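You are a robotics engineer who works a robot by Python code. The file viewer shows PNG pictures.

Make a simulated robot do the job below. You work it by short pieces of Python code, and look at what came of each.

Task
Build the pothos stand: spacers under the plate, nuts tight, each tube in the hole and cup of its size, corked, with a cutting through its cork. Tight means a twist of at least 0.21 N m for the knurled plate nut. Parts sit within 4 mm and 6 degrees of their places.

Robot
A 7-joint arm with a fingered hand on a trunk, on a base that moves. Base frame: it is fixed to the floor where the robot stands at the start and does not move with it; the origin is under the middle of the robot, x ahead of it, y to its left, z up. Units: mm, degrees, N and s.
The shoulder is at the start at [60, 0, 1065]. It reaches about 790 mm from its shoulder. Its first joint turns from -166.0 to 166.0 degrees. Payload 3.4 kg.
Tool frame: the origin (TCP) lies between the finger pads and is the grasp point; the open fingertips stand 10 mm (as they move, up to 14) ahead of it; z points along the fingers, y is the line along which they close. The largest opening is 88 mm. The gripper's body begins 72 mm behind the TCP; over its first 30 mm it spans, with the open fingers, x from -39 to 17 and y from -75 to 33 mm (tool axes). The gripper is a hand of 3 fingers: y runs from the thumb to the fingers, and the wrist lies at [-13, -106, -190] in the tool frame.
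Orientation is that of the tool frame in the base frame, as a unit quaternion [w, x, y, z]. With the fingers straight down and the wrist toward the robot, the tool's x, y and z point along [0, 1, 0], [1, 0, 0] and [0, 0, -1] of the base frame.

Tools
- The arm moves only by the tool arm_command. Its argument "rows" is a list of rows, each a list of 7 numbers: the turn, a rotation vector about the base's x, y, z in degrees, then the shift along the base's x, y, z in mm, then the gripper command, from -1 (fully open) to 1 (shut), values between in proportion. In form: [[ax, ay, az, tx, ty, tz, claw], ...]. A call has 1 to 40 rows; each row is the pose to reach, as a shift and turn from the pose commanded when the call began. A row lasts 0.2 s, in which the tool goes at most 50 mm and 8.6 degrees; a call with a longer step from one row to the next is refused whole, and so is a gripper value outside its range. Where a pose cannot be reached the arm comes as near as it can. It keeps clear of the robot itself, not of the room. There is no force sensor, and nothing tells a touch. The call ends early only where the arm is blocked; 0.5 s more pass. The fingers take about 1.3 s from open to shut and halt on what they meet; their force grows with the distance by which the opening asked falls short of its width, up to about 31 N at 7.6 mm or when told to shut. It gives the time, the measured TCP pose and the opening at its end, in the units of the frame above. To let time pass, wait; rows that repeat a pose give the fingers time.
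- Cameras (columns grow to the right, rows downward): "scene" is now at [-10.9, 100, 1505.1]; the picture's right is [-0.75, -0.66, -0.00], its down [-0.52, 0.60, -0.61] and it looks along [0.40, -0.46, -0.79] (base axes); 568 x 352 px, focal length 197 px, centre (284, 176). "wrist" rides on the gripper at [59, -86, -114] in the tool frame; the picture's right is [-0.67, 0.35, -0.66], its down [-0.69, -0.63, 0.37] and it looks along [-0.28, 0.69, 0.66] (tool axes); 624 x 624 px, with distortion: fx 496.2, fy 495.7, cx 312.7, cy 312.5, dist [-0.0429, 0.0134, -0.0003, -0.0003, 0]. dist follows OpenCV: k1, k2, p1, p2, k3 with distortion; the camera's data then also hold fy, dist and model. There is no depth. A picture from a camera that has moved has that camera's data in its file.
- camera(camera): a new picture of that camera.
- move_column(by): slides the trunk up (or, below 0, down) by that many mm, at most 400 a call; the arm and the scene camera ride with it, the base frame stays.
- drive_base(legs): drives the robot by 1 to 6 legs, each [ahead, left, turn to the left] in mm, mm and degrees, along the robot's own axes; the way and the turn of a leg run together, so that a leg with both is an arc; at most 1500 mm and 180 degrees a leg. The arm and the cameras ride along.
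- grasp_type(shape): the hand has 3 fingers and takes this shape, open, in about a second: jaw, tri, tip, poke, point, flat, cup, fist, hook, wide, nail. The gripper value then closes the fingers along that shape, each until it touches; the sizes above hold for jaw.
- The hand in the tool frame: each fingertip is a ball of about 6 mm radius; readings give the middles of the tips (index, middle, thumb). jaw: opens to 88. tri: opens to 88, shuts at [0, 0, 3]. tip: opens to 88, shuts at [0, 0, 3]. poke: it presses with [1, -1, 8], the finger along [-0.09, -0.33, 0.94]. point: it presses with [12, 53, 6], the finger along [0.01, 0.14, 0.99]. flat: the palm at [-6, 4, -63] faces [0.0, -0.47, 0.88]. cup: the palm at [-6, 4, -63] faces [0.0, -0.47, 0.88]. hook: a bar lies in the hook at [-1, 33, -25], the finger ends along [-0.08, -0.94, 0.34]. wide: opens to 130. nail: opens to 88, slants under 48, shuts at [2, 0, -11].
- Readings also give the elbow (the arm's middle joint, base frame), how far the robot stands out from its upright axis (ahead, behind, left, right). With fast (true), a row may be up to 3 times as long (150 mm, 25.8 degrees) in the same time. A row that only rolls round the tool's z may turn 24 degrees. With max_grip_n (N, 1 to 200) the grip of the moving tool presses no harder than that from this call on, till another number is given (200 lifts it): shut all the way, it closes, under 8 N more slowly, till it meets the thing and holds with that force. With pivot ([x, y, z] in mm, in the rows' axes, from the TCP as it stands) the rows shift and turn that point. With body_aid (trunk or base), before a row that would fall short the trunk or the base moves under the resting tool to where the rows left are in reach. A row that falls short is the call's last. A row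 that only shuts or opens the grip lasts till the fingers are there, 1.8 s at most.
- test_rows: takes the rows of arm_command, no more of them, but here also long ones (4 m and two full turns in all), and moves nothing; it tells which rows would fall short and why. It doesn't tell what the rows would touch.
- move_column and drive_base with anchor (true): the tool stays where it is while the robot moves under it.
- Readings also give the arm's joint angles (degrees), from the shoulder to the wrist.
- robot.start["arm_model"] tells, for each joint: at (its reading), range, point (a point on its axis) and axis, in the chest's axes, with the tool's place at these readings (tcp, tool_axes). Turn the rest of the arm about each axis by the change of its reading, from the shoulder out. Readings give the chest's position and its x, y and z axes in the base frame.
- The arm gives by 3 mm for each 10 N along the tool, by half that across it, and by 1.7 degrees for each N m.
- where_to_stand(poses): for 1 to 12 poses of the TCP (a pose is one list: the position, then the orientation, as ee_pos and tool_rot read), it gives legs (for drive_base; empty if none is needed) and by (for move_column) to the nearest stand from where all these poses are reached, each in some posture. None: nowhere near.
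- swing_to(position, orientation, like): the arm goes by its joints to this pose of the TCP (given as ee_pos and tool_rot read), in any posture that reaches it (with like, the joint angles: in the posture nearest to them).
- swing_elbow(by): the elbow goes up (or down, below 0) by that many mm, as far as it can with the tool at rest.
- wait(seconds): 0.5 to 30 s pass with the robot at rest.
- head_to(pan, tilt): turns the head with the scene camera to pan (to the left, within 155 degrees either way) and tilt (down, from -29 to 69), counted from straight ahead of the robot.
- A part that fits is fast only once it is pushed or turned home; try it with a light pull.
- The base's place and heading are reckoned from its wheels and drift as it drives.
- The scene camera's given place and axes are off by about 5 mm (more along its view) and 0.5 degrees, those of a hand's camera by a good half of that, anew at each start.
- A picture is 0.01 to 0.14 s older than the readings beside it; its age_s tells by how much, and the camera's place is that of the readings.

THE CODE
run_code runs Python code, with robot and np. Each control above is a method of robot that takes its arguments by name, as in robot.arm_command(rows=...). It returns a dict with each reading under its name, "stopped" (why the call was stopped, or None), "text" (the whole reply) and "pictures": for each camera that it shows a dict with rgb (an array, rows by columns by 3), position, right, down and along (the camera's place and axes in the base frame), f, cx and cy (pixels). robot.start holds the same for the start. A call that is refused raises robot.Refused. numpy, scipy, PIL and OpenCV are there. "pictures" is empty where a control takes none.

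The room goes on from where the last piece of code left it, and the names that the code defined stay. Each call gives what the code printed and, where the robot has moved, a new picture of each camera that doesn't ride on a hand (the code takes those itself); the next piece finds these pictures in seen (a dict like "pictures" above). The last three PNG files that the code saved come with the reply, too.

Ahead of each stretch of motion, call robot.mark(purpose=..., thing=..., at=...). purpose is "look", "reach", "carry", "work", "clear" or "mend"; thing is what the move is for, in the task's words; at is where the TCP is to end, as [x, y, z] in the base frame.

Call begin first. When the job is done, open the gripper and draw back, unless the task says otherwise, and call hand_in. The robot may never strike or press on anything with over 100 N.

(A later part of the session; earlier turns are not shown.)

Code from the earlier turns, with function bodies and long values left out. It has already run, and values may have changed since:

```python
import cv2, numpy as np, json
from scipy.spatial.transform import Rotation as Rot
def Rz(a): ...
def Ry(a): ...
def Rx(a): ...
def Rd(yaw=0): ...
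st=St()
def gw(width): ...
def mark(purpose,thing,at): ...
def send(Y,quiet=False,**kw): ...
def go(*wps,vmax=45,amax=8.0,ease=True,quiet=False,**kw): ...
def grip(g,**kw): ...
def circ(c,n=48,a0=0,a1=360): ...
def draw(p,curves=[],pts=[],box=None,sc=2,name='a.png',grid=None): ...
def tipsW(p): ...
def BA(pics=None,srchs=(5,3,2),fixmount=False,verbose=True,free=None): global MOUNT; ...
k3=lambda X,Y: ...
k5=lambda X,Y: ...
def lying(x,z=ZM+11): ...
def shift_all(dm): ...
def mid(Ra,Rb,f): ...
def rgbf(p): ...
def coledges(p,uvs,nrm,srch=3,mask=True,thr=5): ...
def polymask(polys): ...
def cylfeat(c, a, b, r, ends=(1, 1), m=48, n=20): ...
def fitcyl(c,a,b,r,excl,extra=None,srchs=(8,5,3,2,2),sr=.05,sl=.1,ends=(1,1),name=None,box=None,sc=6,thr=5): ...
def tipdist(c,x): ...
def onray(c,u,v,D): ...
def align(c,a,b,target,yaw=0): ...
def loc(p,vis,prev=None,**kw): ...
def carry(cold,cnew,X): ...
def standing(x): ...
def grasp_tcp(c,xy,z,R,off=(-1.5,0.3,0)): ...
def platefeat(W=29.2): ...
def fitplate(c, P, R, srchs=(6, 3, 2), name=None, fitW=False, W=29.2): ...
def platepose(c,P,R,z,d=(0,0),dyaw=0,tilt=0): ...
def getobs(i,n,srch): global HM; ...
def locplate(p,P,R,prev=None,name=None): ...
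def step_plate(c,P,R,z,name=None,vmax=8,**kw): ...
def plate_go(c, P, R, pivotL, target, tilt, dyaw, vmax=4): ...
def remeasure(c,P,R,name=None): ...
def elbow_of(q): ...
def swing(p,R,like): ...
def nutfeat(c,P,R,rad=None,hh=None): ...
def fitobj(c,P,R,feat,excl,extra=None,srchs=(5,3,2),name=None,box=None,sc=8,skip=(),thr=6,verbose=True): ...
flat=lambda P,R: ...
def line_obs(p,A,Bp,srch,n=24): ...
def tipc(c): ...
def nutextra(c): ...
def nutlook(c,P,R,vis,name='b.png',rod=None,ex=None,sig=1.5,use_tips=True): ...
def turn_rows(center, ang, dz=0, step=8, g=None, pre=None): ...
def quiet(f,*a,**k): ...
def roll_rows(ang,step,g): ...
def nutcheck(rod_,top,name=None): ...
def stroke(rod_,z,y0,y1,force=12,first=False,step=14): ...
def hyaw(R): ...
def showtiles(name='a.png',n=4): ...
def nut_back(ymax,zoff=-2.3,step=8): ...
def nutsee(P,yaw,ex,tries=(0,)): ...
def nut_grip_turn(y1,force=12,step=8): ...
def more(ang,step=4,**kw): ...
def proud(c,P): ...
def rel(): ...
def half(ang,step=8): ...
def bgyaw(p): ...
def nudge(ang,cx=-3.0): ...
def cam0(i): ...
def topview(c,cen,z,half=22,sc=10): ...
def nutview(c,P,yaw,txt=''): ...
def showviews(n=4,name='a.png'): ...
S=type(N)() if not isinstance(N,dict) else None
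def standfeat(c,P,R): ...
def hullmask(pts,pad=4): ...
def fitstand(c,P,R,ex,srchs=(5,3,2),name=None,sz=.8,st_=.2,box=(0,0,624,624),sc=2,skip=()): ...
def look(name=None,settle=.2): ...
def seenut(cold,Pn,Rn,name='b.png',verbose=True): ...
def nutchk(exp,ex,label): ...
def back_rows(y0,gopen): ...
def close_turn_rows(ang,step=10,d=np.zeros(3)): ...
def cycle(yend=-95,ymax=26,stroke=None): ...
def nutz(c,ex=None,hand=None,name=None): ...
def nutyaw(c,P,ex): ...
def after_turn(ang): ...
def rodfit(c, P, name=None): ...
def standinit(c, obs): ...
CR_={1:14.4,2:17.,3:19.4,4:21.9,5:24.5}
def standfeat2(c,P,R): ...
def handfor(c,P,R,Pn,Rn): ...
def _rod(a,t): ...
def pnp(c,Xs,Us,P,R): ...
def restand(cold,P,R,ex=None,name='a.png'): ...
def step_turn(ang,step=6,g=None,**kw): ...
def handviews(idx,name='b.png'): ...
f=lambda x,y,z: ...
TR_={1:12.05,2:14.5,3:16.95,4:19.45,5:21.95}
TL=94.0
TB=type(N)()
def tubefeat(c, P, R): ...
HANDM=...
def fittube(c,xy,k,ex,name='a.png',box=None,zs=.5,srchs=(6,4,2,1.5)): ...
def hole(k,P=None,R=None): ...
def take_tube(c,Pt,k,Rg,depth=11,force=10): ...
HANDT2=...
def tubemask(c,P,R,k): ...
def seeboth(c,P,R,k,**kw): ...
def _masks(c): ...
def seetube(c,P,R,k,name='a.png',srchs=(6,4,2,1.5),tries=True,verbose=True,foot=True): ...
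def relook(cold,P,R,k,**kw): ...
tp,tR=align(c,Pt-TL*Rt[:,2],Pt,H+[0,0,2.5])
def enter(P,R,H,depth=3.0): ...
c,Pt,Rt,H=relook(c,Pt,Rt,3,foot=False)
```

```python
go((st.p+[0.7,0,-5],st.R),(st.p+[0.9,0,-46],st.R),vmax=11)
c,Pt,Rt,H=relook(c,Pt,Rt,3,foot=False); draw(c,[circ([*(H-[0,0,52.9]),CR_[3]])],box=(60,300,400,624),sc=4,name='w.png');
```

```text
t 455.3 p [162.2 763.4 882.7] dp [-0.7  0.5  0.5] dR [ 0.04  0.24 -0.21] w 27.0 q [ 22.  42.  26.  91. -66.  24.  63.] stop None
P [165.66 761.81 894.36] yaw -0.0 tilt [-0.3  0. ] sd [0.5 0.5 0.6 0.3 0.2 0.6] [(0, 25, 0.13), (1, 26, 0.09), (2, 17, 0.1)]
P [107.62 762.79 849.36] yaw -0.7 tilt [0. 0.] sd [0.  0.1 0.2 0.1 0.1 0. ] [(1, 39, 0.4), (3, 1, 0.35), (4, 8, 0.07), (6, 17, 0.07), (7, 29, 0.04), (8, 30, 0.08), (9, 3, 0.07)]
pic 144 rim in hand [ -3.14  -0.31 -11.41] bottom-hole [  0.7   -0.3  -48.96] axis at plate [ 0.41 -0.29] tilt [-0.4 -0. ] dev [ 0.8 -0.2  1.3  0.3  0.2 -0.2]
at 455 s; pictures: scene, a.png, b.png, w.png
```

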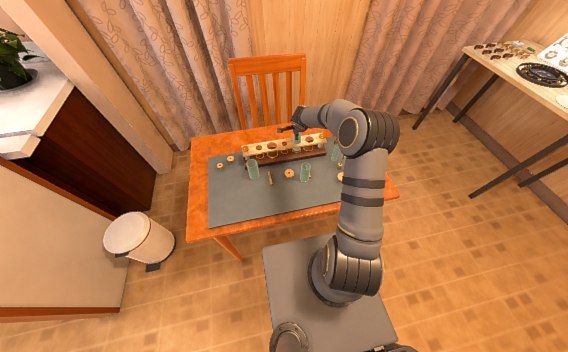

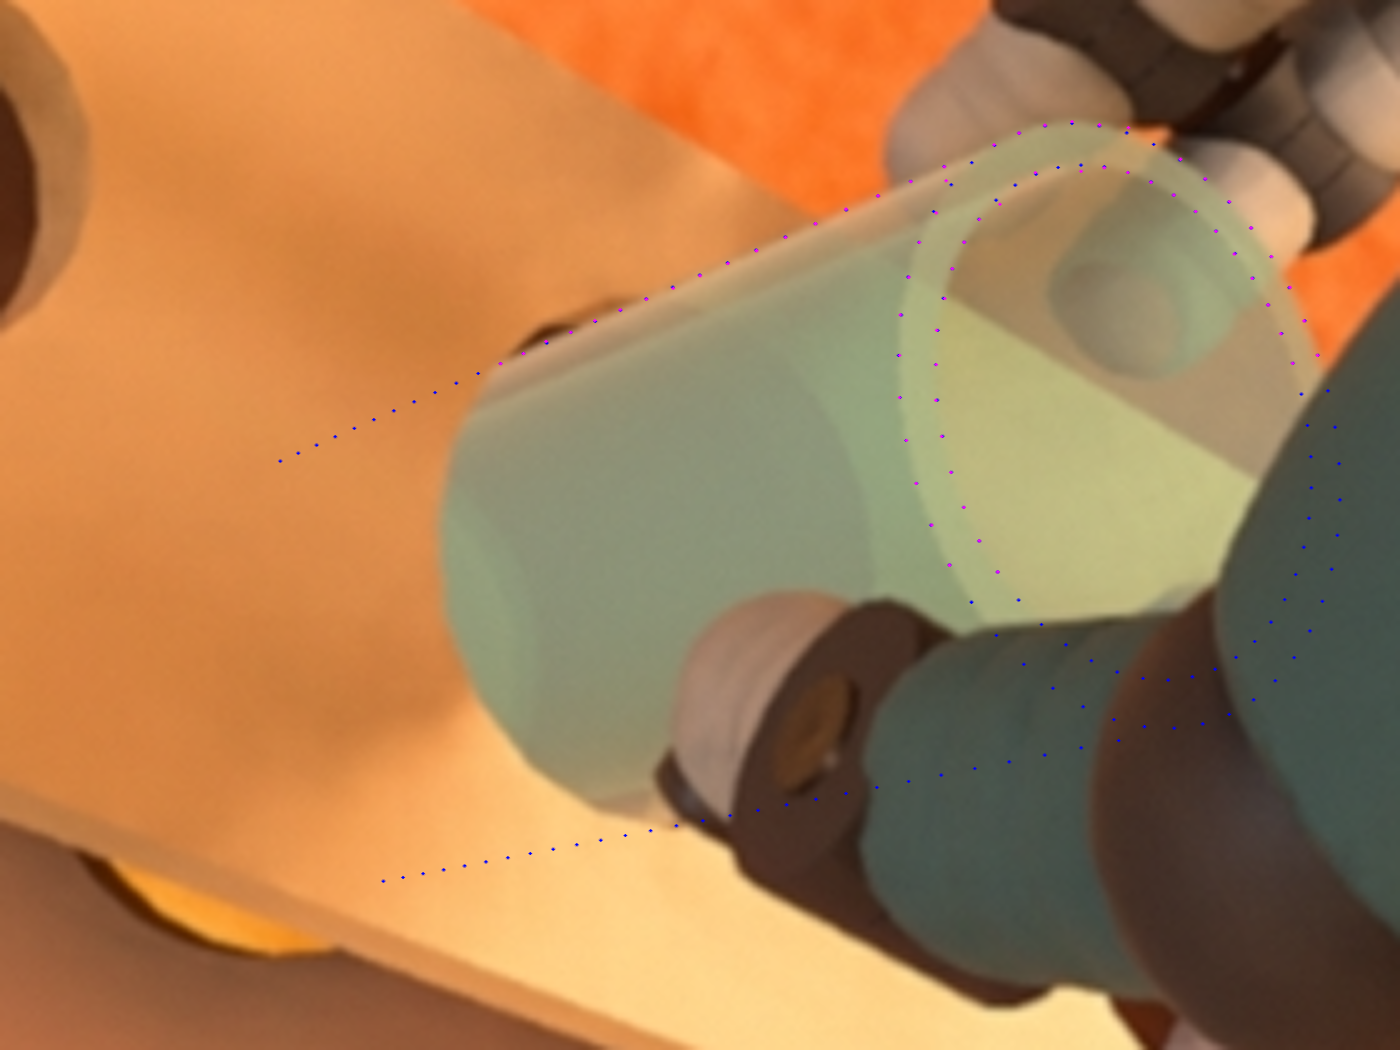

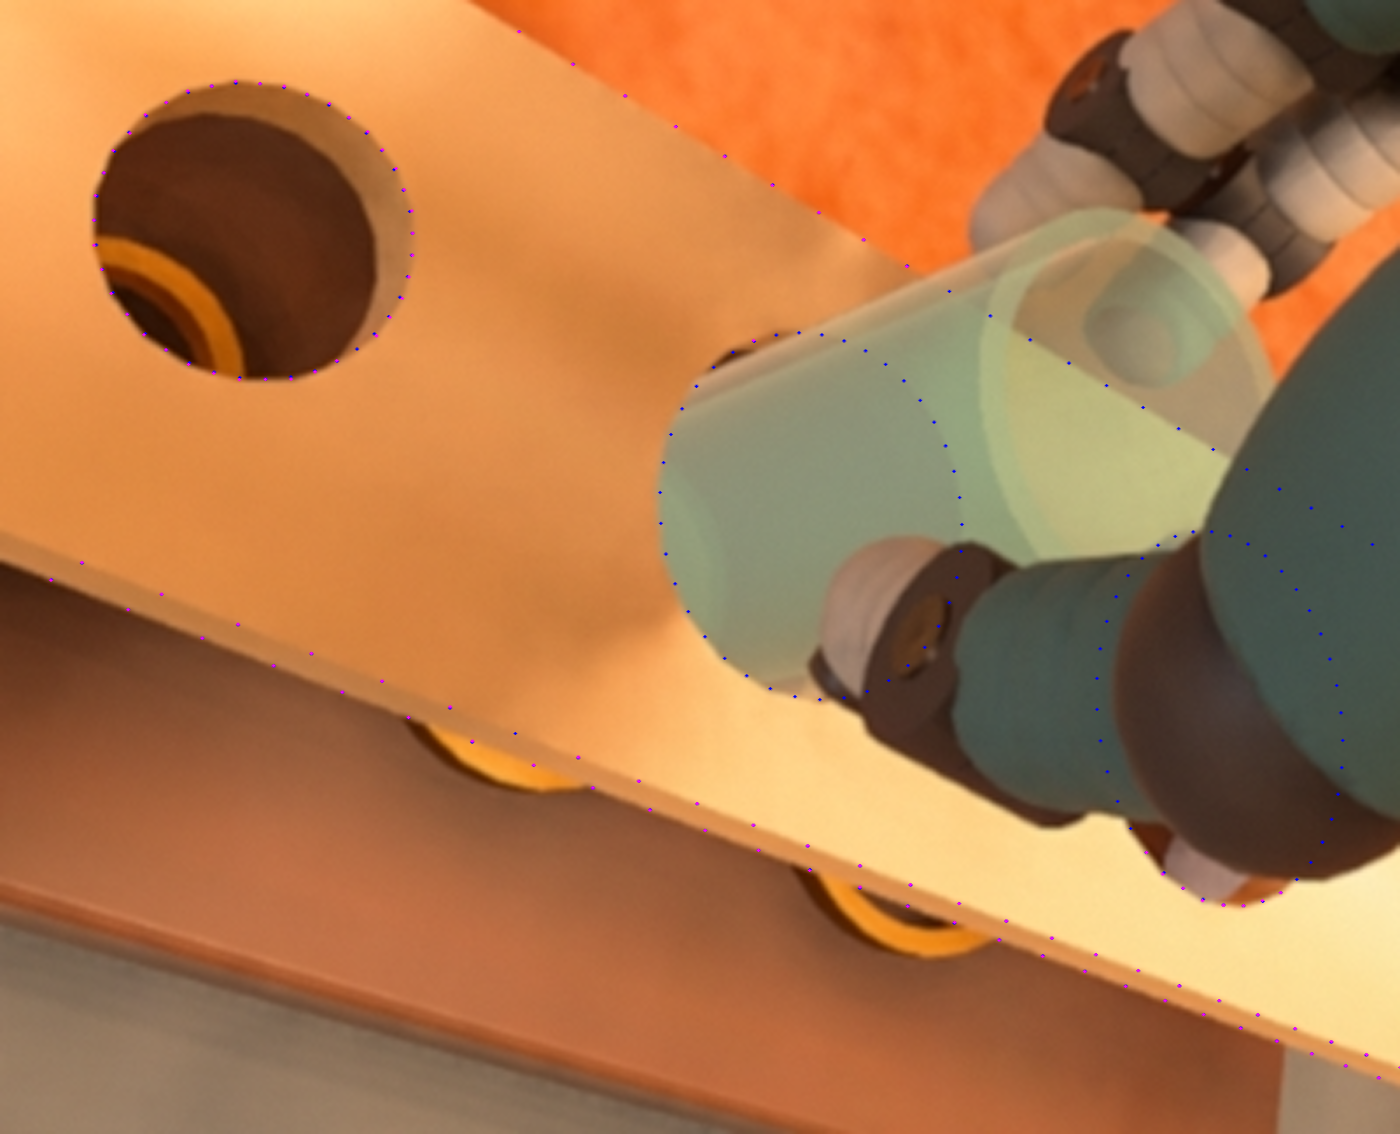

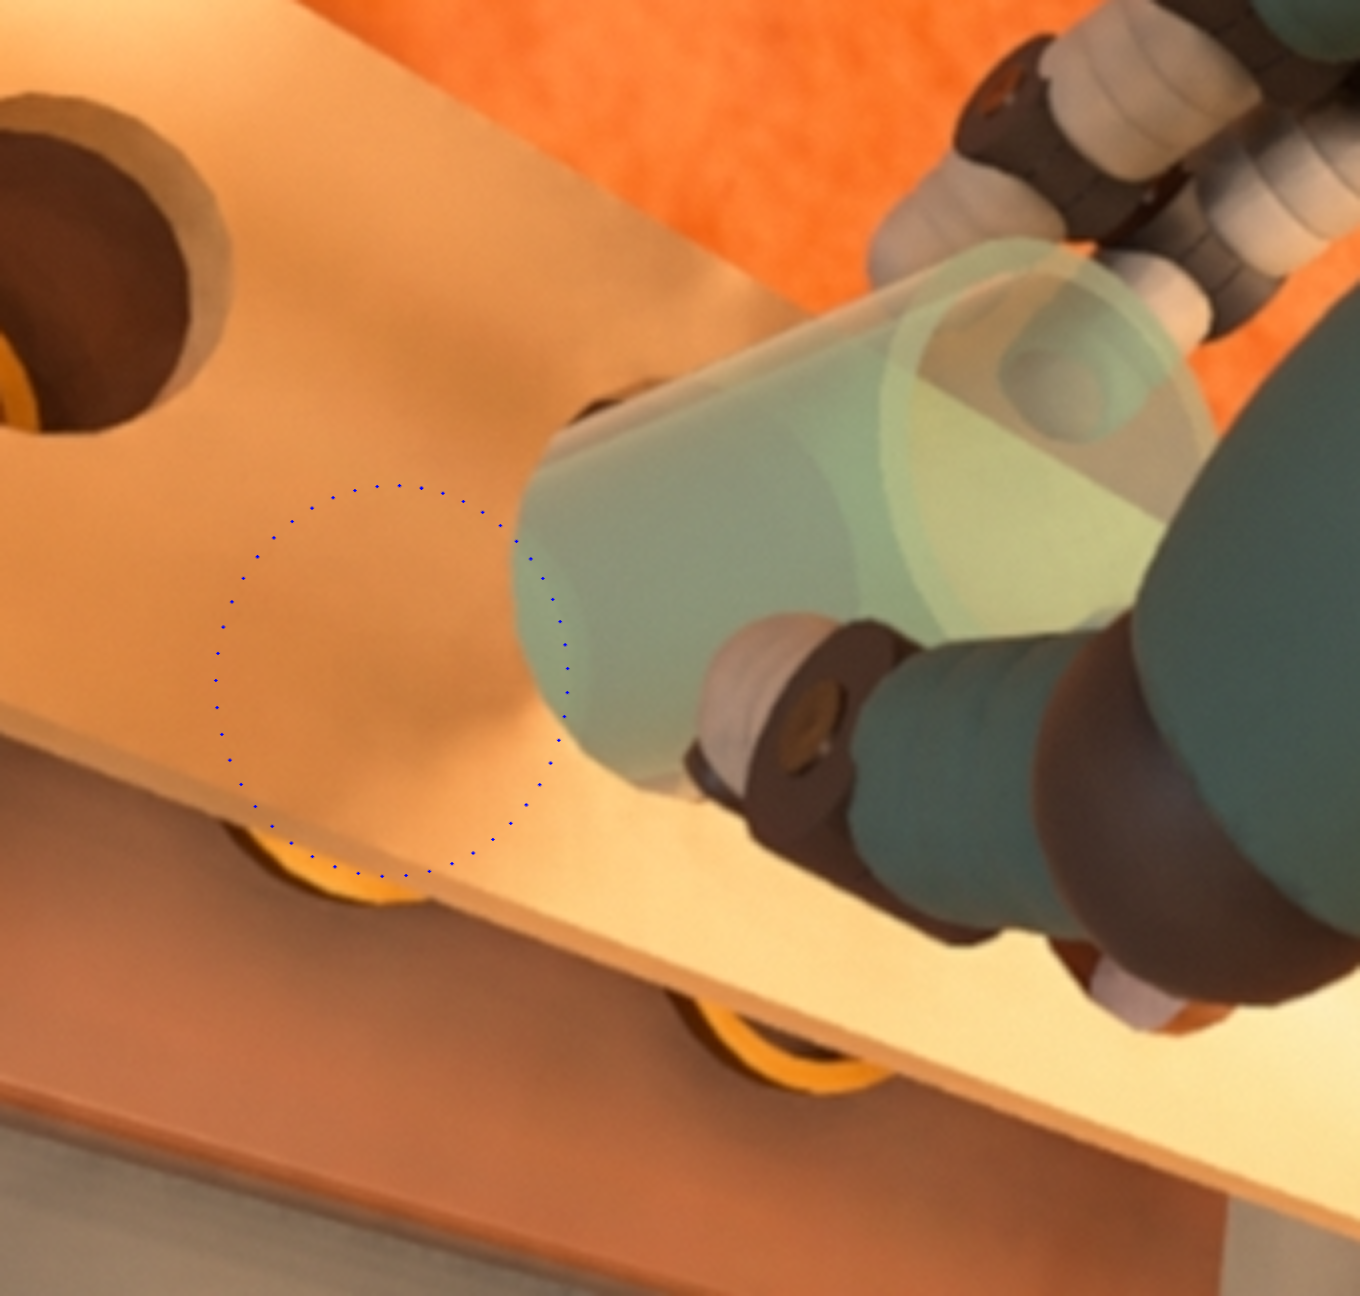

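```python
go((st.p+[-0.4,0.2,-9.8],st.R),vmax=3)
c,Pt,Rt,H=relook(c,Pt,Rt,3,foot=False); print('rim over plate',Pt[2]-H[2])
```

```text
t 456.5 p [162.6 764.1 874.6] dp [0.  1.  2.2] dR [ 0.36  0.26 -0.21] w 27.1 q [ 20.  43.  24.  91. -68.  23.  64.] stop None
P [165.56 763.14 886.35] yaw 0.0 tilt [-0.5  0.3] sd [0.5 0.5 0.7 0.3 0.2 0.6] [(0, 25, 0.1), (1, 23, 0.1), (2, 13, 0.06)]
P [107.99 763.09 849.61] yaw -0.6 tilt [-0.   0.1] sd [0.  0.1 0.2 0.1 0.1 0. ] [(1, 39, 0.4), (4, 8, 0.15), (6, 16, 0.1), (7, 27, 0.06), (8, 28, 0.05), (9, 2, 0.09)]
pic 145 rim in hand [ -3.17  -0.25 -11.84] bottom-hole [  0.52   0.26 -57.26] axis at plate [0.01 0.52] tilt [-0.5  0.2] dev [ 0.7  2.   3.   0.4  0.2 -0.1]
rim over plate 36.736623613136885
at 457 s; pictures: scene, a.png, b.png
```

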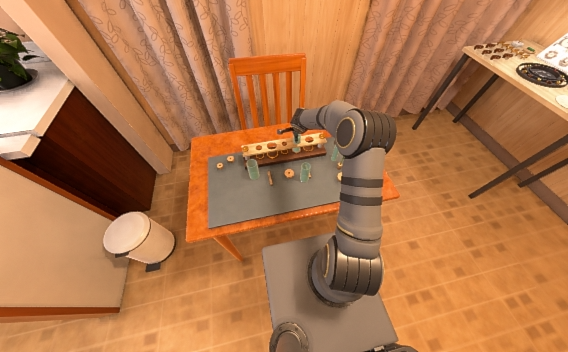

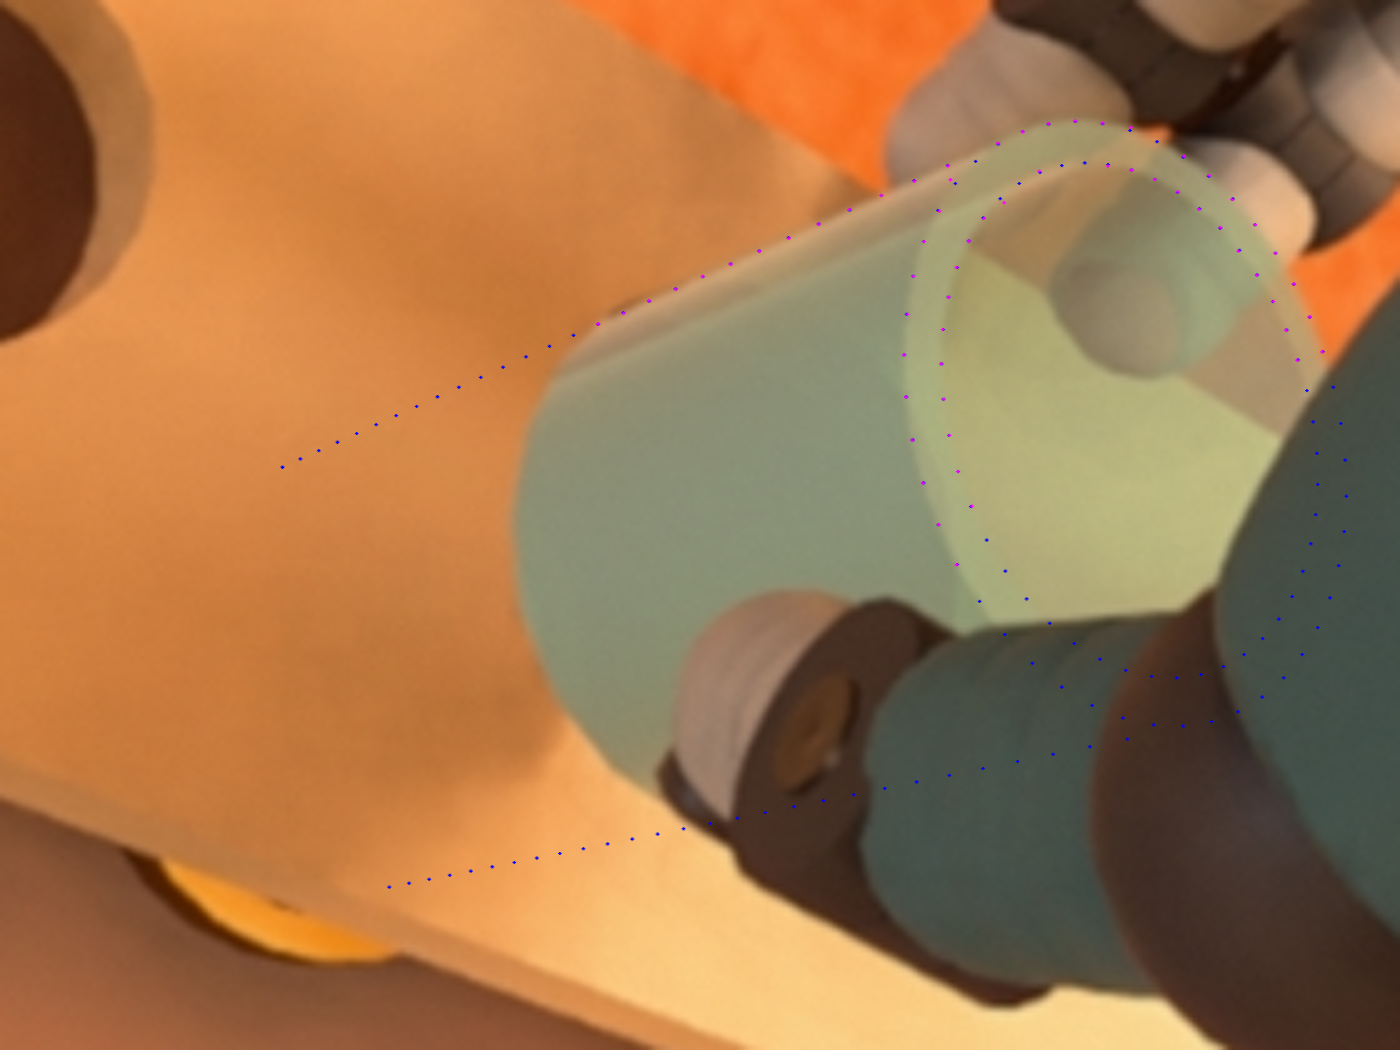

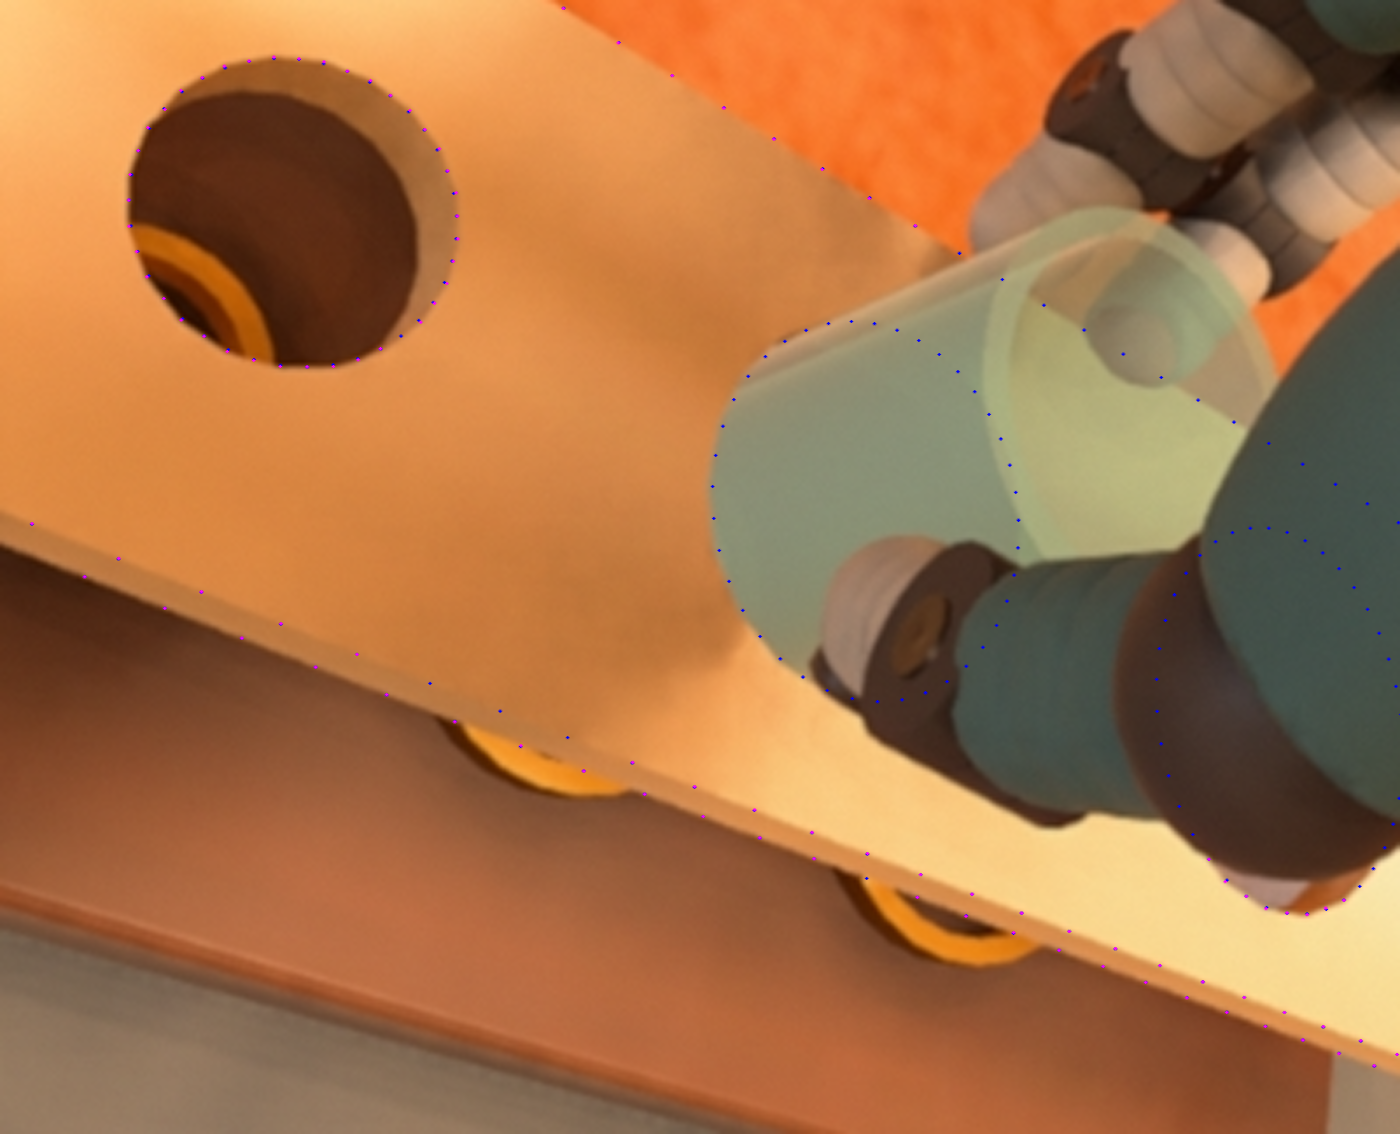

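```python
def leave_to(k,wps,wopen,thing,at,up=30):
    mark('clear','tube %d'%k,st.p+[0,0,up]); grip(gw(2*TR_[k]+16),quiet=True); S.placed[k]=True
    mark('reach',thing,at)
    go((st.p+[0,0,up*.8],st.R),*wps,vmax=38)
xy=np.array([163.8,613.1])
leave_to(3,[((163,720,915),Rd(-10),gw(68)),((163,640,905),Rd(-2)),((162.6,613.4,884),Rd(0),gw(68))],68,'tube 4',[*xy,846])
c=look('w.png'); Pt,Rt=fittube(c,xy,4,[HANDM],zs=1)
```

```text
t 460.0 p [161.3 614.7 884.3] dp [-1.3  1.3  0.3] dR [-0.03 -0.25 -0.17] w 67.1 q [ 29.  16.  20. 130. -59.  -2.  48.] stop None
P [162.86 612.89 856.91] yaw -0.0 tilt [-0.  -0.2] sd [0.1 0.1 0.1 0.  0.  0.6] [(0, 40, 0.08), (1, 40, 0.11), (2, 50, 0.15), (3, 24, 0.21)]
at 460 s; pictures: scene, w.png, a.png
```

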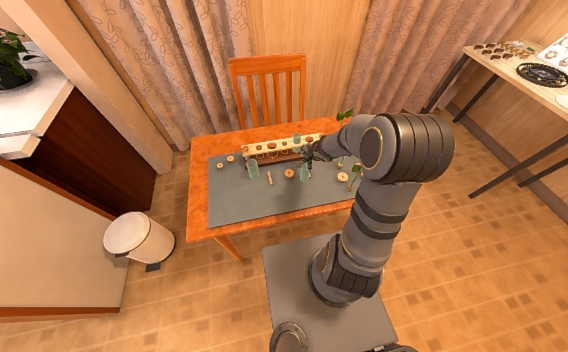

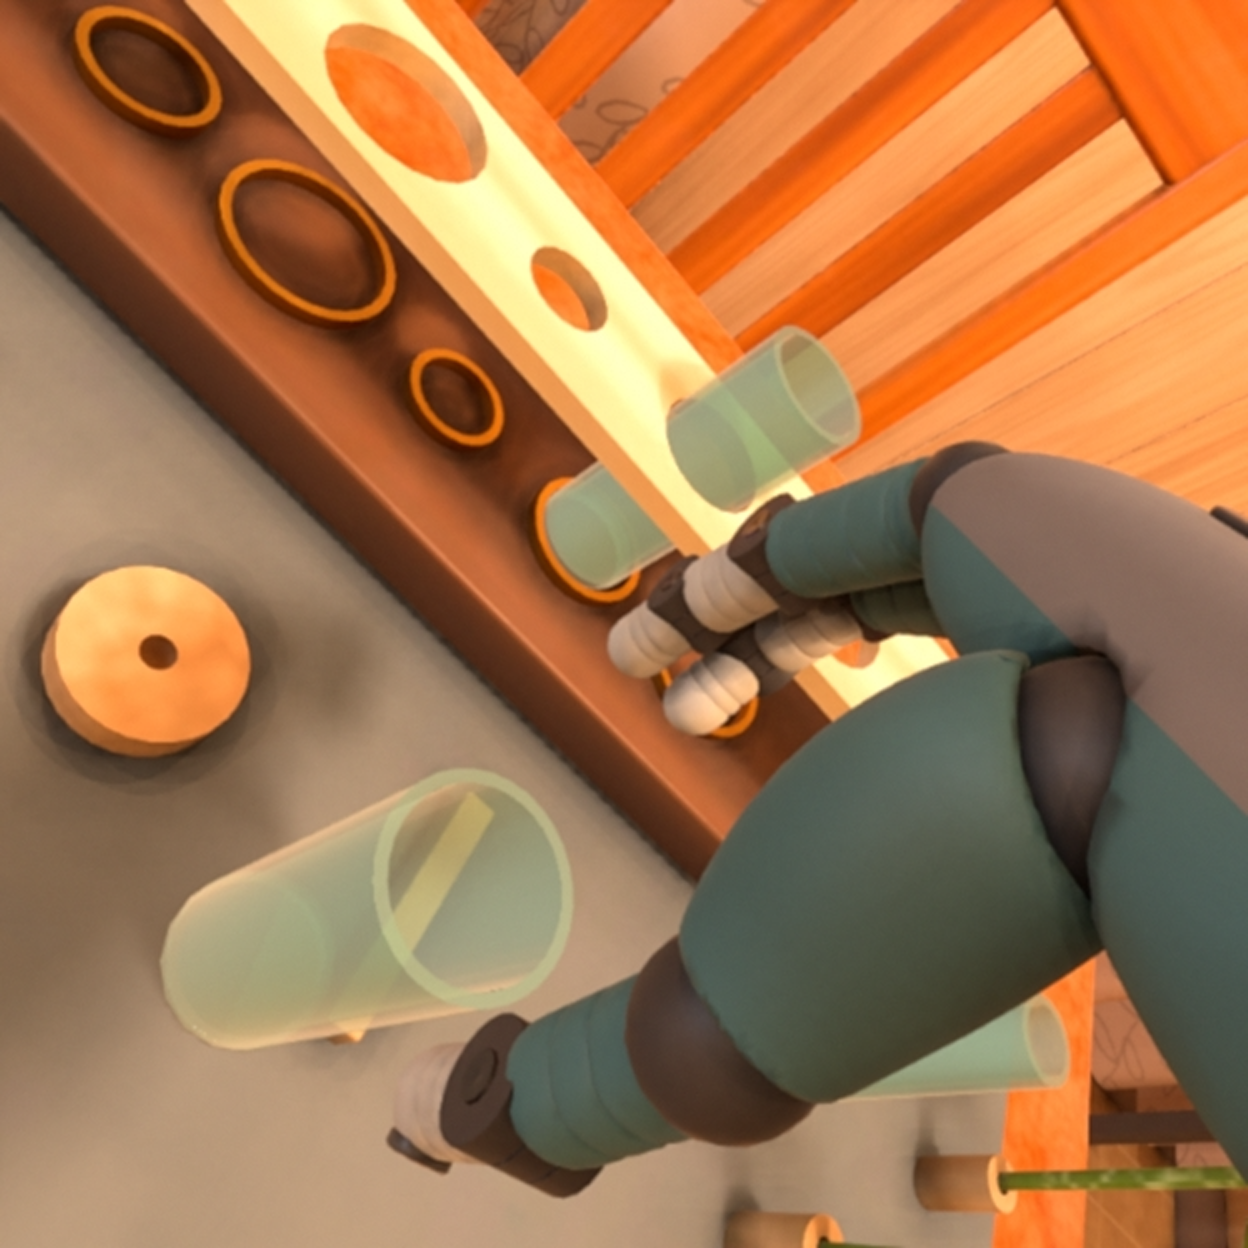

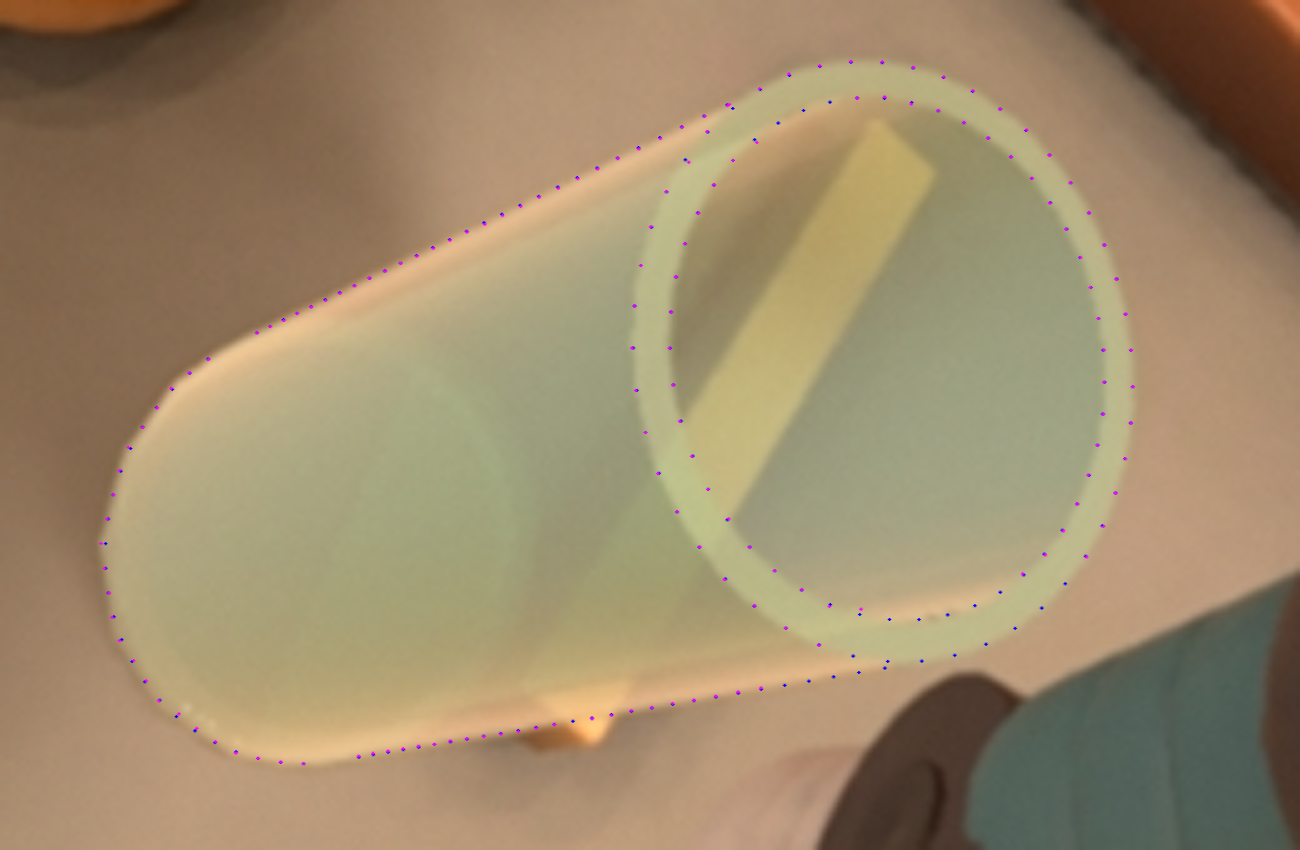

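```python
S.P=np.array([107.8,763.3,848.3]); S.R=Rz(-.7)
Rg=Rd(0); ok=take_tube(c,Pt,4,Rg); print(ok)
def to_hole(k,via,yaw=-15,depth=11):
    H=hole(k); zt=848.3+TL-depth; Rn=Rd(yaw); off=Rn@np.array([-2,-.3,0])
    mark('carry','tube %d'%k,[H[0],H[1],790.5+TL-depth])
    go(*via,((H[0]-off[0],H[1]-off[1]-14,zt+19),Rn),((H[0]-off[0],H[1]-off[1],zt+9),Rn),vmax=32)
    c=look(); print(st.r['fingertips'],st.r['grip_width'])
    P,R,H=seeboth(c,c['t']+c['Rt']@[-2,-.3,-depth],np.eye(3),k); return c,P,R,H
if ok: c,Pt,Rt,H=to_hole(4,[(st.p+[0,0,40],Rg),(st.p+[28,45,100],Rd(-7))])
```

```text
t 461.4 p [163.  612.1 845.2] dp [ 1.  -0.  -0.2] dR [-0.13 -0.19 -0.17] w 55.7 q [  4.  22.  -6. 130. -41. -11.  34.] stop None
t 462.8 p [163.1 612.2 845.2] dp [ 1.1  0.  -0.2] dR [-0.13 -0.19 -0.17] w 32.0 q [  4.  22.  -6. 130. -41. -11.  34.] stop None
[[4.5, 20.6, 3.1], [-9.3, 21.4, 1.6], [0.3, -24.5, 1.8]]
True
t 465.5 p [222.8 760.7 939.4] dp [ 1.1 -2.  -0.9] dR [ 0.09 -0.08  0.15] w 31.8 q [ 45.  44.  50.  87. -64.  35.  45.] stop None
[[5.8, 20.1, 3.1], [-9.3, 21.4, 1.6], [0.3, -24.5, 1.8]] 31.8
P [223.31 760.97 951.85] yaw 0.0 tilt [ 0.4 -0.3] sd [0.1 0.1 0.2 0.1 0.  0.6] [(0, 22, 0.11), (1, 24, 0.08), (2, 41, 0.14), (3, 24, 0.27)]
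P [107.76 763.37 849.05] yaw -1.0 tilt [ 0. -0.] sd [0.1 0.1 0.4 0.2 0.1 0.1] [(4, 16, 0.27), (6, 8, 0.11), (7, 20, 0.04), (8, 18, 0.07), (9, 4, 0.08)]
pic 147 rim in hand [ -1.5   -0.98 -11.55] bottom-hole [-0.96  0.09  8.86] axis at plate [-1.02  0.15] tilt [ 0.4 -0.3] dev [-0.1  1.1  0.9  0.2 -0.1  0.2]
at 466 s; pictures: scene, a.png, b.png
```

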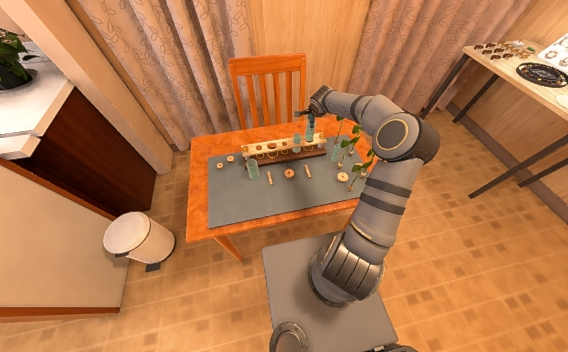

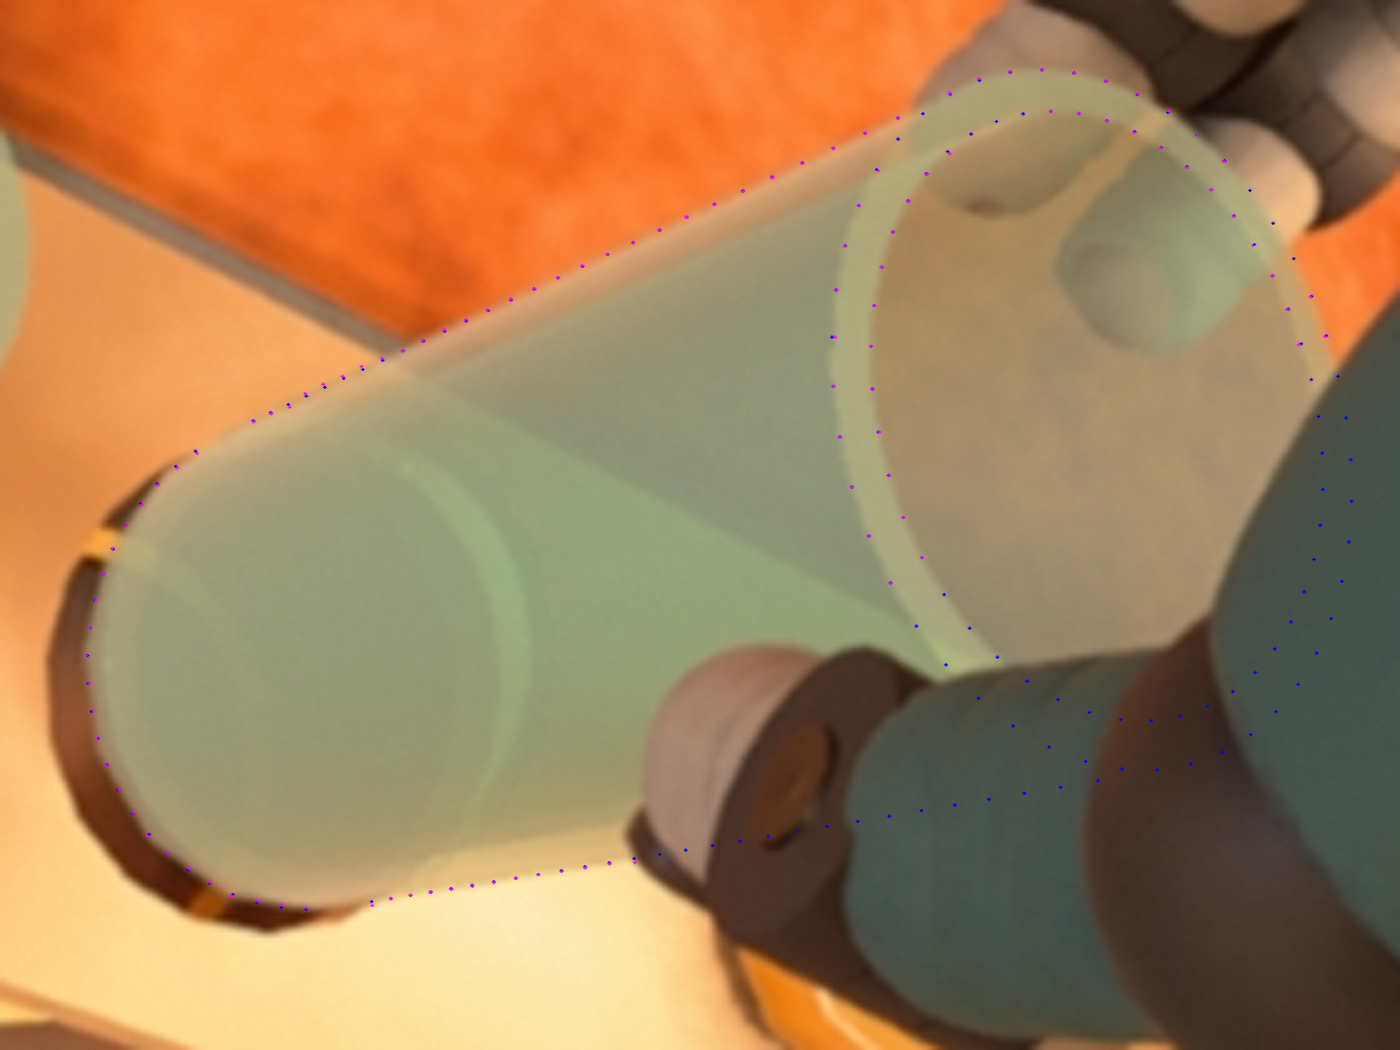

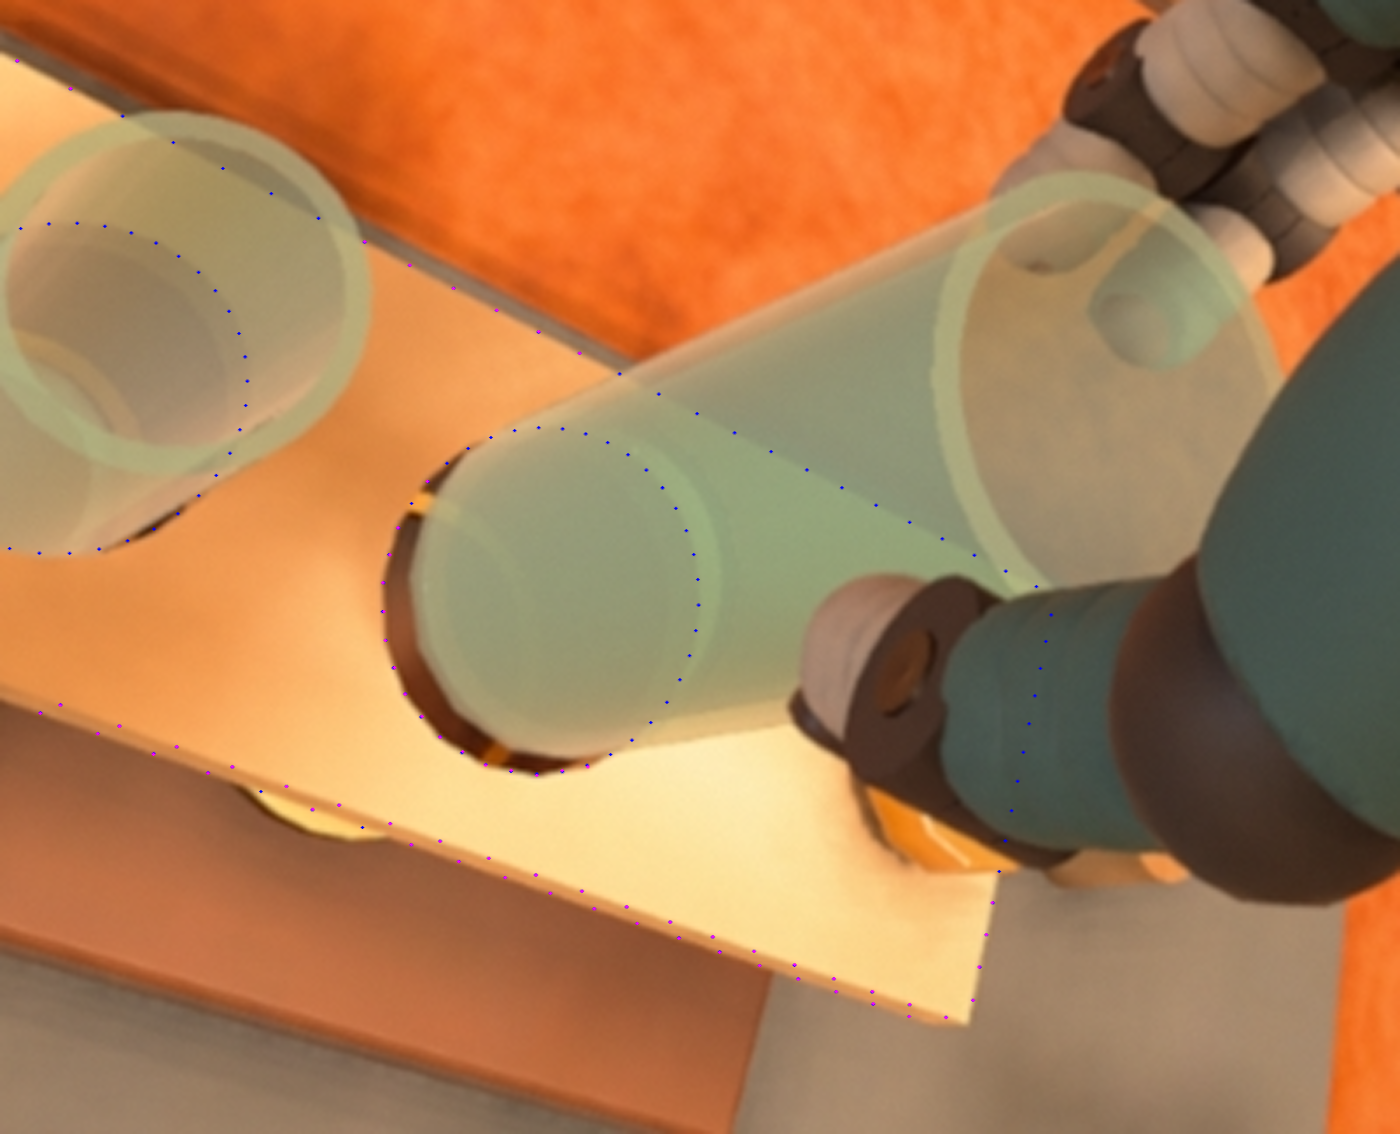

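```python
def insert_tube(c,P,R,H,k):
    tp,tR=align(c,P-TL*R[:,2],P,H+[0,0,2.3]); go((tp,tR),vmax=5,quiet=True)
    c,P,R,H=relook(c,P,R,k,verbose=False); z0=(c['Rt'].T@(P-c['t']))[2]; e=(P-TL*R[:,2]-H)
    if np.linalg.norm(e[:2])>1.6: print('too far off'); return False,c,P,R,H
    enter(P,R,H+np.r_[e[:2]*.3,0])
    c,P,R,H=relook(c,P,R,k,foot=False,verbose=False); z1=(c['Rt'].T@(P-c['t']))[2]; e=(P-TL*R[:,2]-H)
    if z0-z1>.9 or e[2]>-1.8: print('not entered'); return False,c,P,R,H
    d=np.r_[-e[:2]*.7,0]; dz=-58.4-e[2]; n=4
    rows=[[0,0,0,*d[:2],z,st.g] for z in [-4,-14,-25,-36,dz+11,dz+6.5,dz+3.5,dz+1.3,dz]]
    send(np.array(rows))
    c,P,R,H=relook(c,P,R,k,foot=False,verbose=False); print('rim over plate',round(P[2]-H[2],2))
    return abs(P[2]-H[2]-36.4)<1.3,c,P,R,H
ok,c,Pt,Rt,H=insert_tube(c,Pt,Rt,H,4); print(ok)
```

```text
P [107.44 762.88 849.13] yaw -1.0 tilt [-0. -0.] sd [0.2 0.1 0.4 0.2 0.1 0.1] [(4, 13, 0.31), (6, 7, 0.09), (7, 20, 0.06), (8, 17, 0.06), (9, 4, 0.04)]
pic 148 rim in hand [ -1.53  -0.97 -11.53] bottom-hole [-0.19  0.65  2.35] axis at plate [-0.19  0.64] tilt [0.  0.1] dev [ 0.6 -0.   0.1 -0.  -0.1  0.2]
t 467.5 p [221.1 762.8 928.8] dp [-1.   0.2  0.4] dR [-0.02 -0.15  0.3 ] w 31.8 q [ 44.  46.  48.  87. -66.  34.  46.] stop None
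P [107.03 763.5  849.14] yaw -1.0 tilt [ 0. -0.] sd [0.3 0.2 0.4 0.2 0.1 0.1] [(4, 3, 0.28), (6, 8, 0.1), (7, 15, 0.08), (8, 18, 0.06), (9, 4, 0.08)]
pic 149 rim in hand [ -1.46  -1.11 -11.66] bottom-hole [-0.32  0.39 -2.77] axis at plate [-0.31  0.4 ] tilt [0.2 0.2] dev [ 0.1  1.8  0.3  0.1 -0.   0.3]
t 469.6 p [223.1 763.2 873.2] dp [0.6 0.8 0.5] dR [-0.02 -0.15  0.3 ] w 31.8 q [ 39.  49.  40.  88. -72.  27.  54.] stop None
P [107.29 763.57 848.7 ] yaw -0.9 tilt [ 0.1 -0. ] sd [0.1 0.1 0.3 0.1 0.1 0. ] [(3, 3, 0.18), (4, 1, 0.0), (6, 9, 0.07), (7, 17, 0.04), (8, 17, 0.06), (9, 3, 0.08)]
pic 150 rim in hand [ -1.53  -1.03 -11.66] bottom-hole [ 8.000e-01  2.000e-02 -5.736e+01] axis at plate [0.84 0.16] tilt [-0.1  0.2] dev [ 0.4  1.4  1.2  0.1 -0.1  0.3]
rim over plate 36.64
True
at 470 s; pictures: scene, a.png, b.png
```

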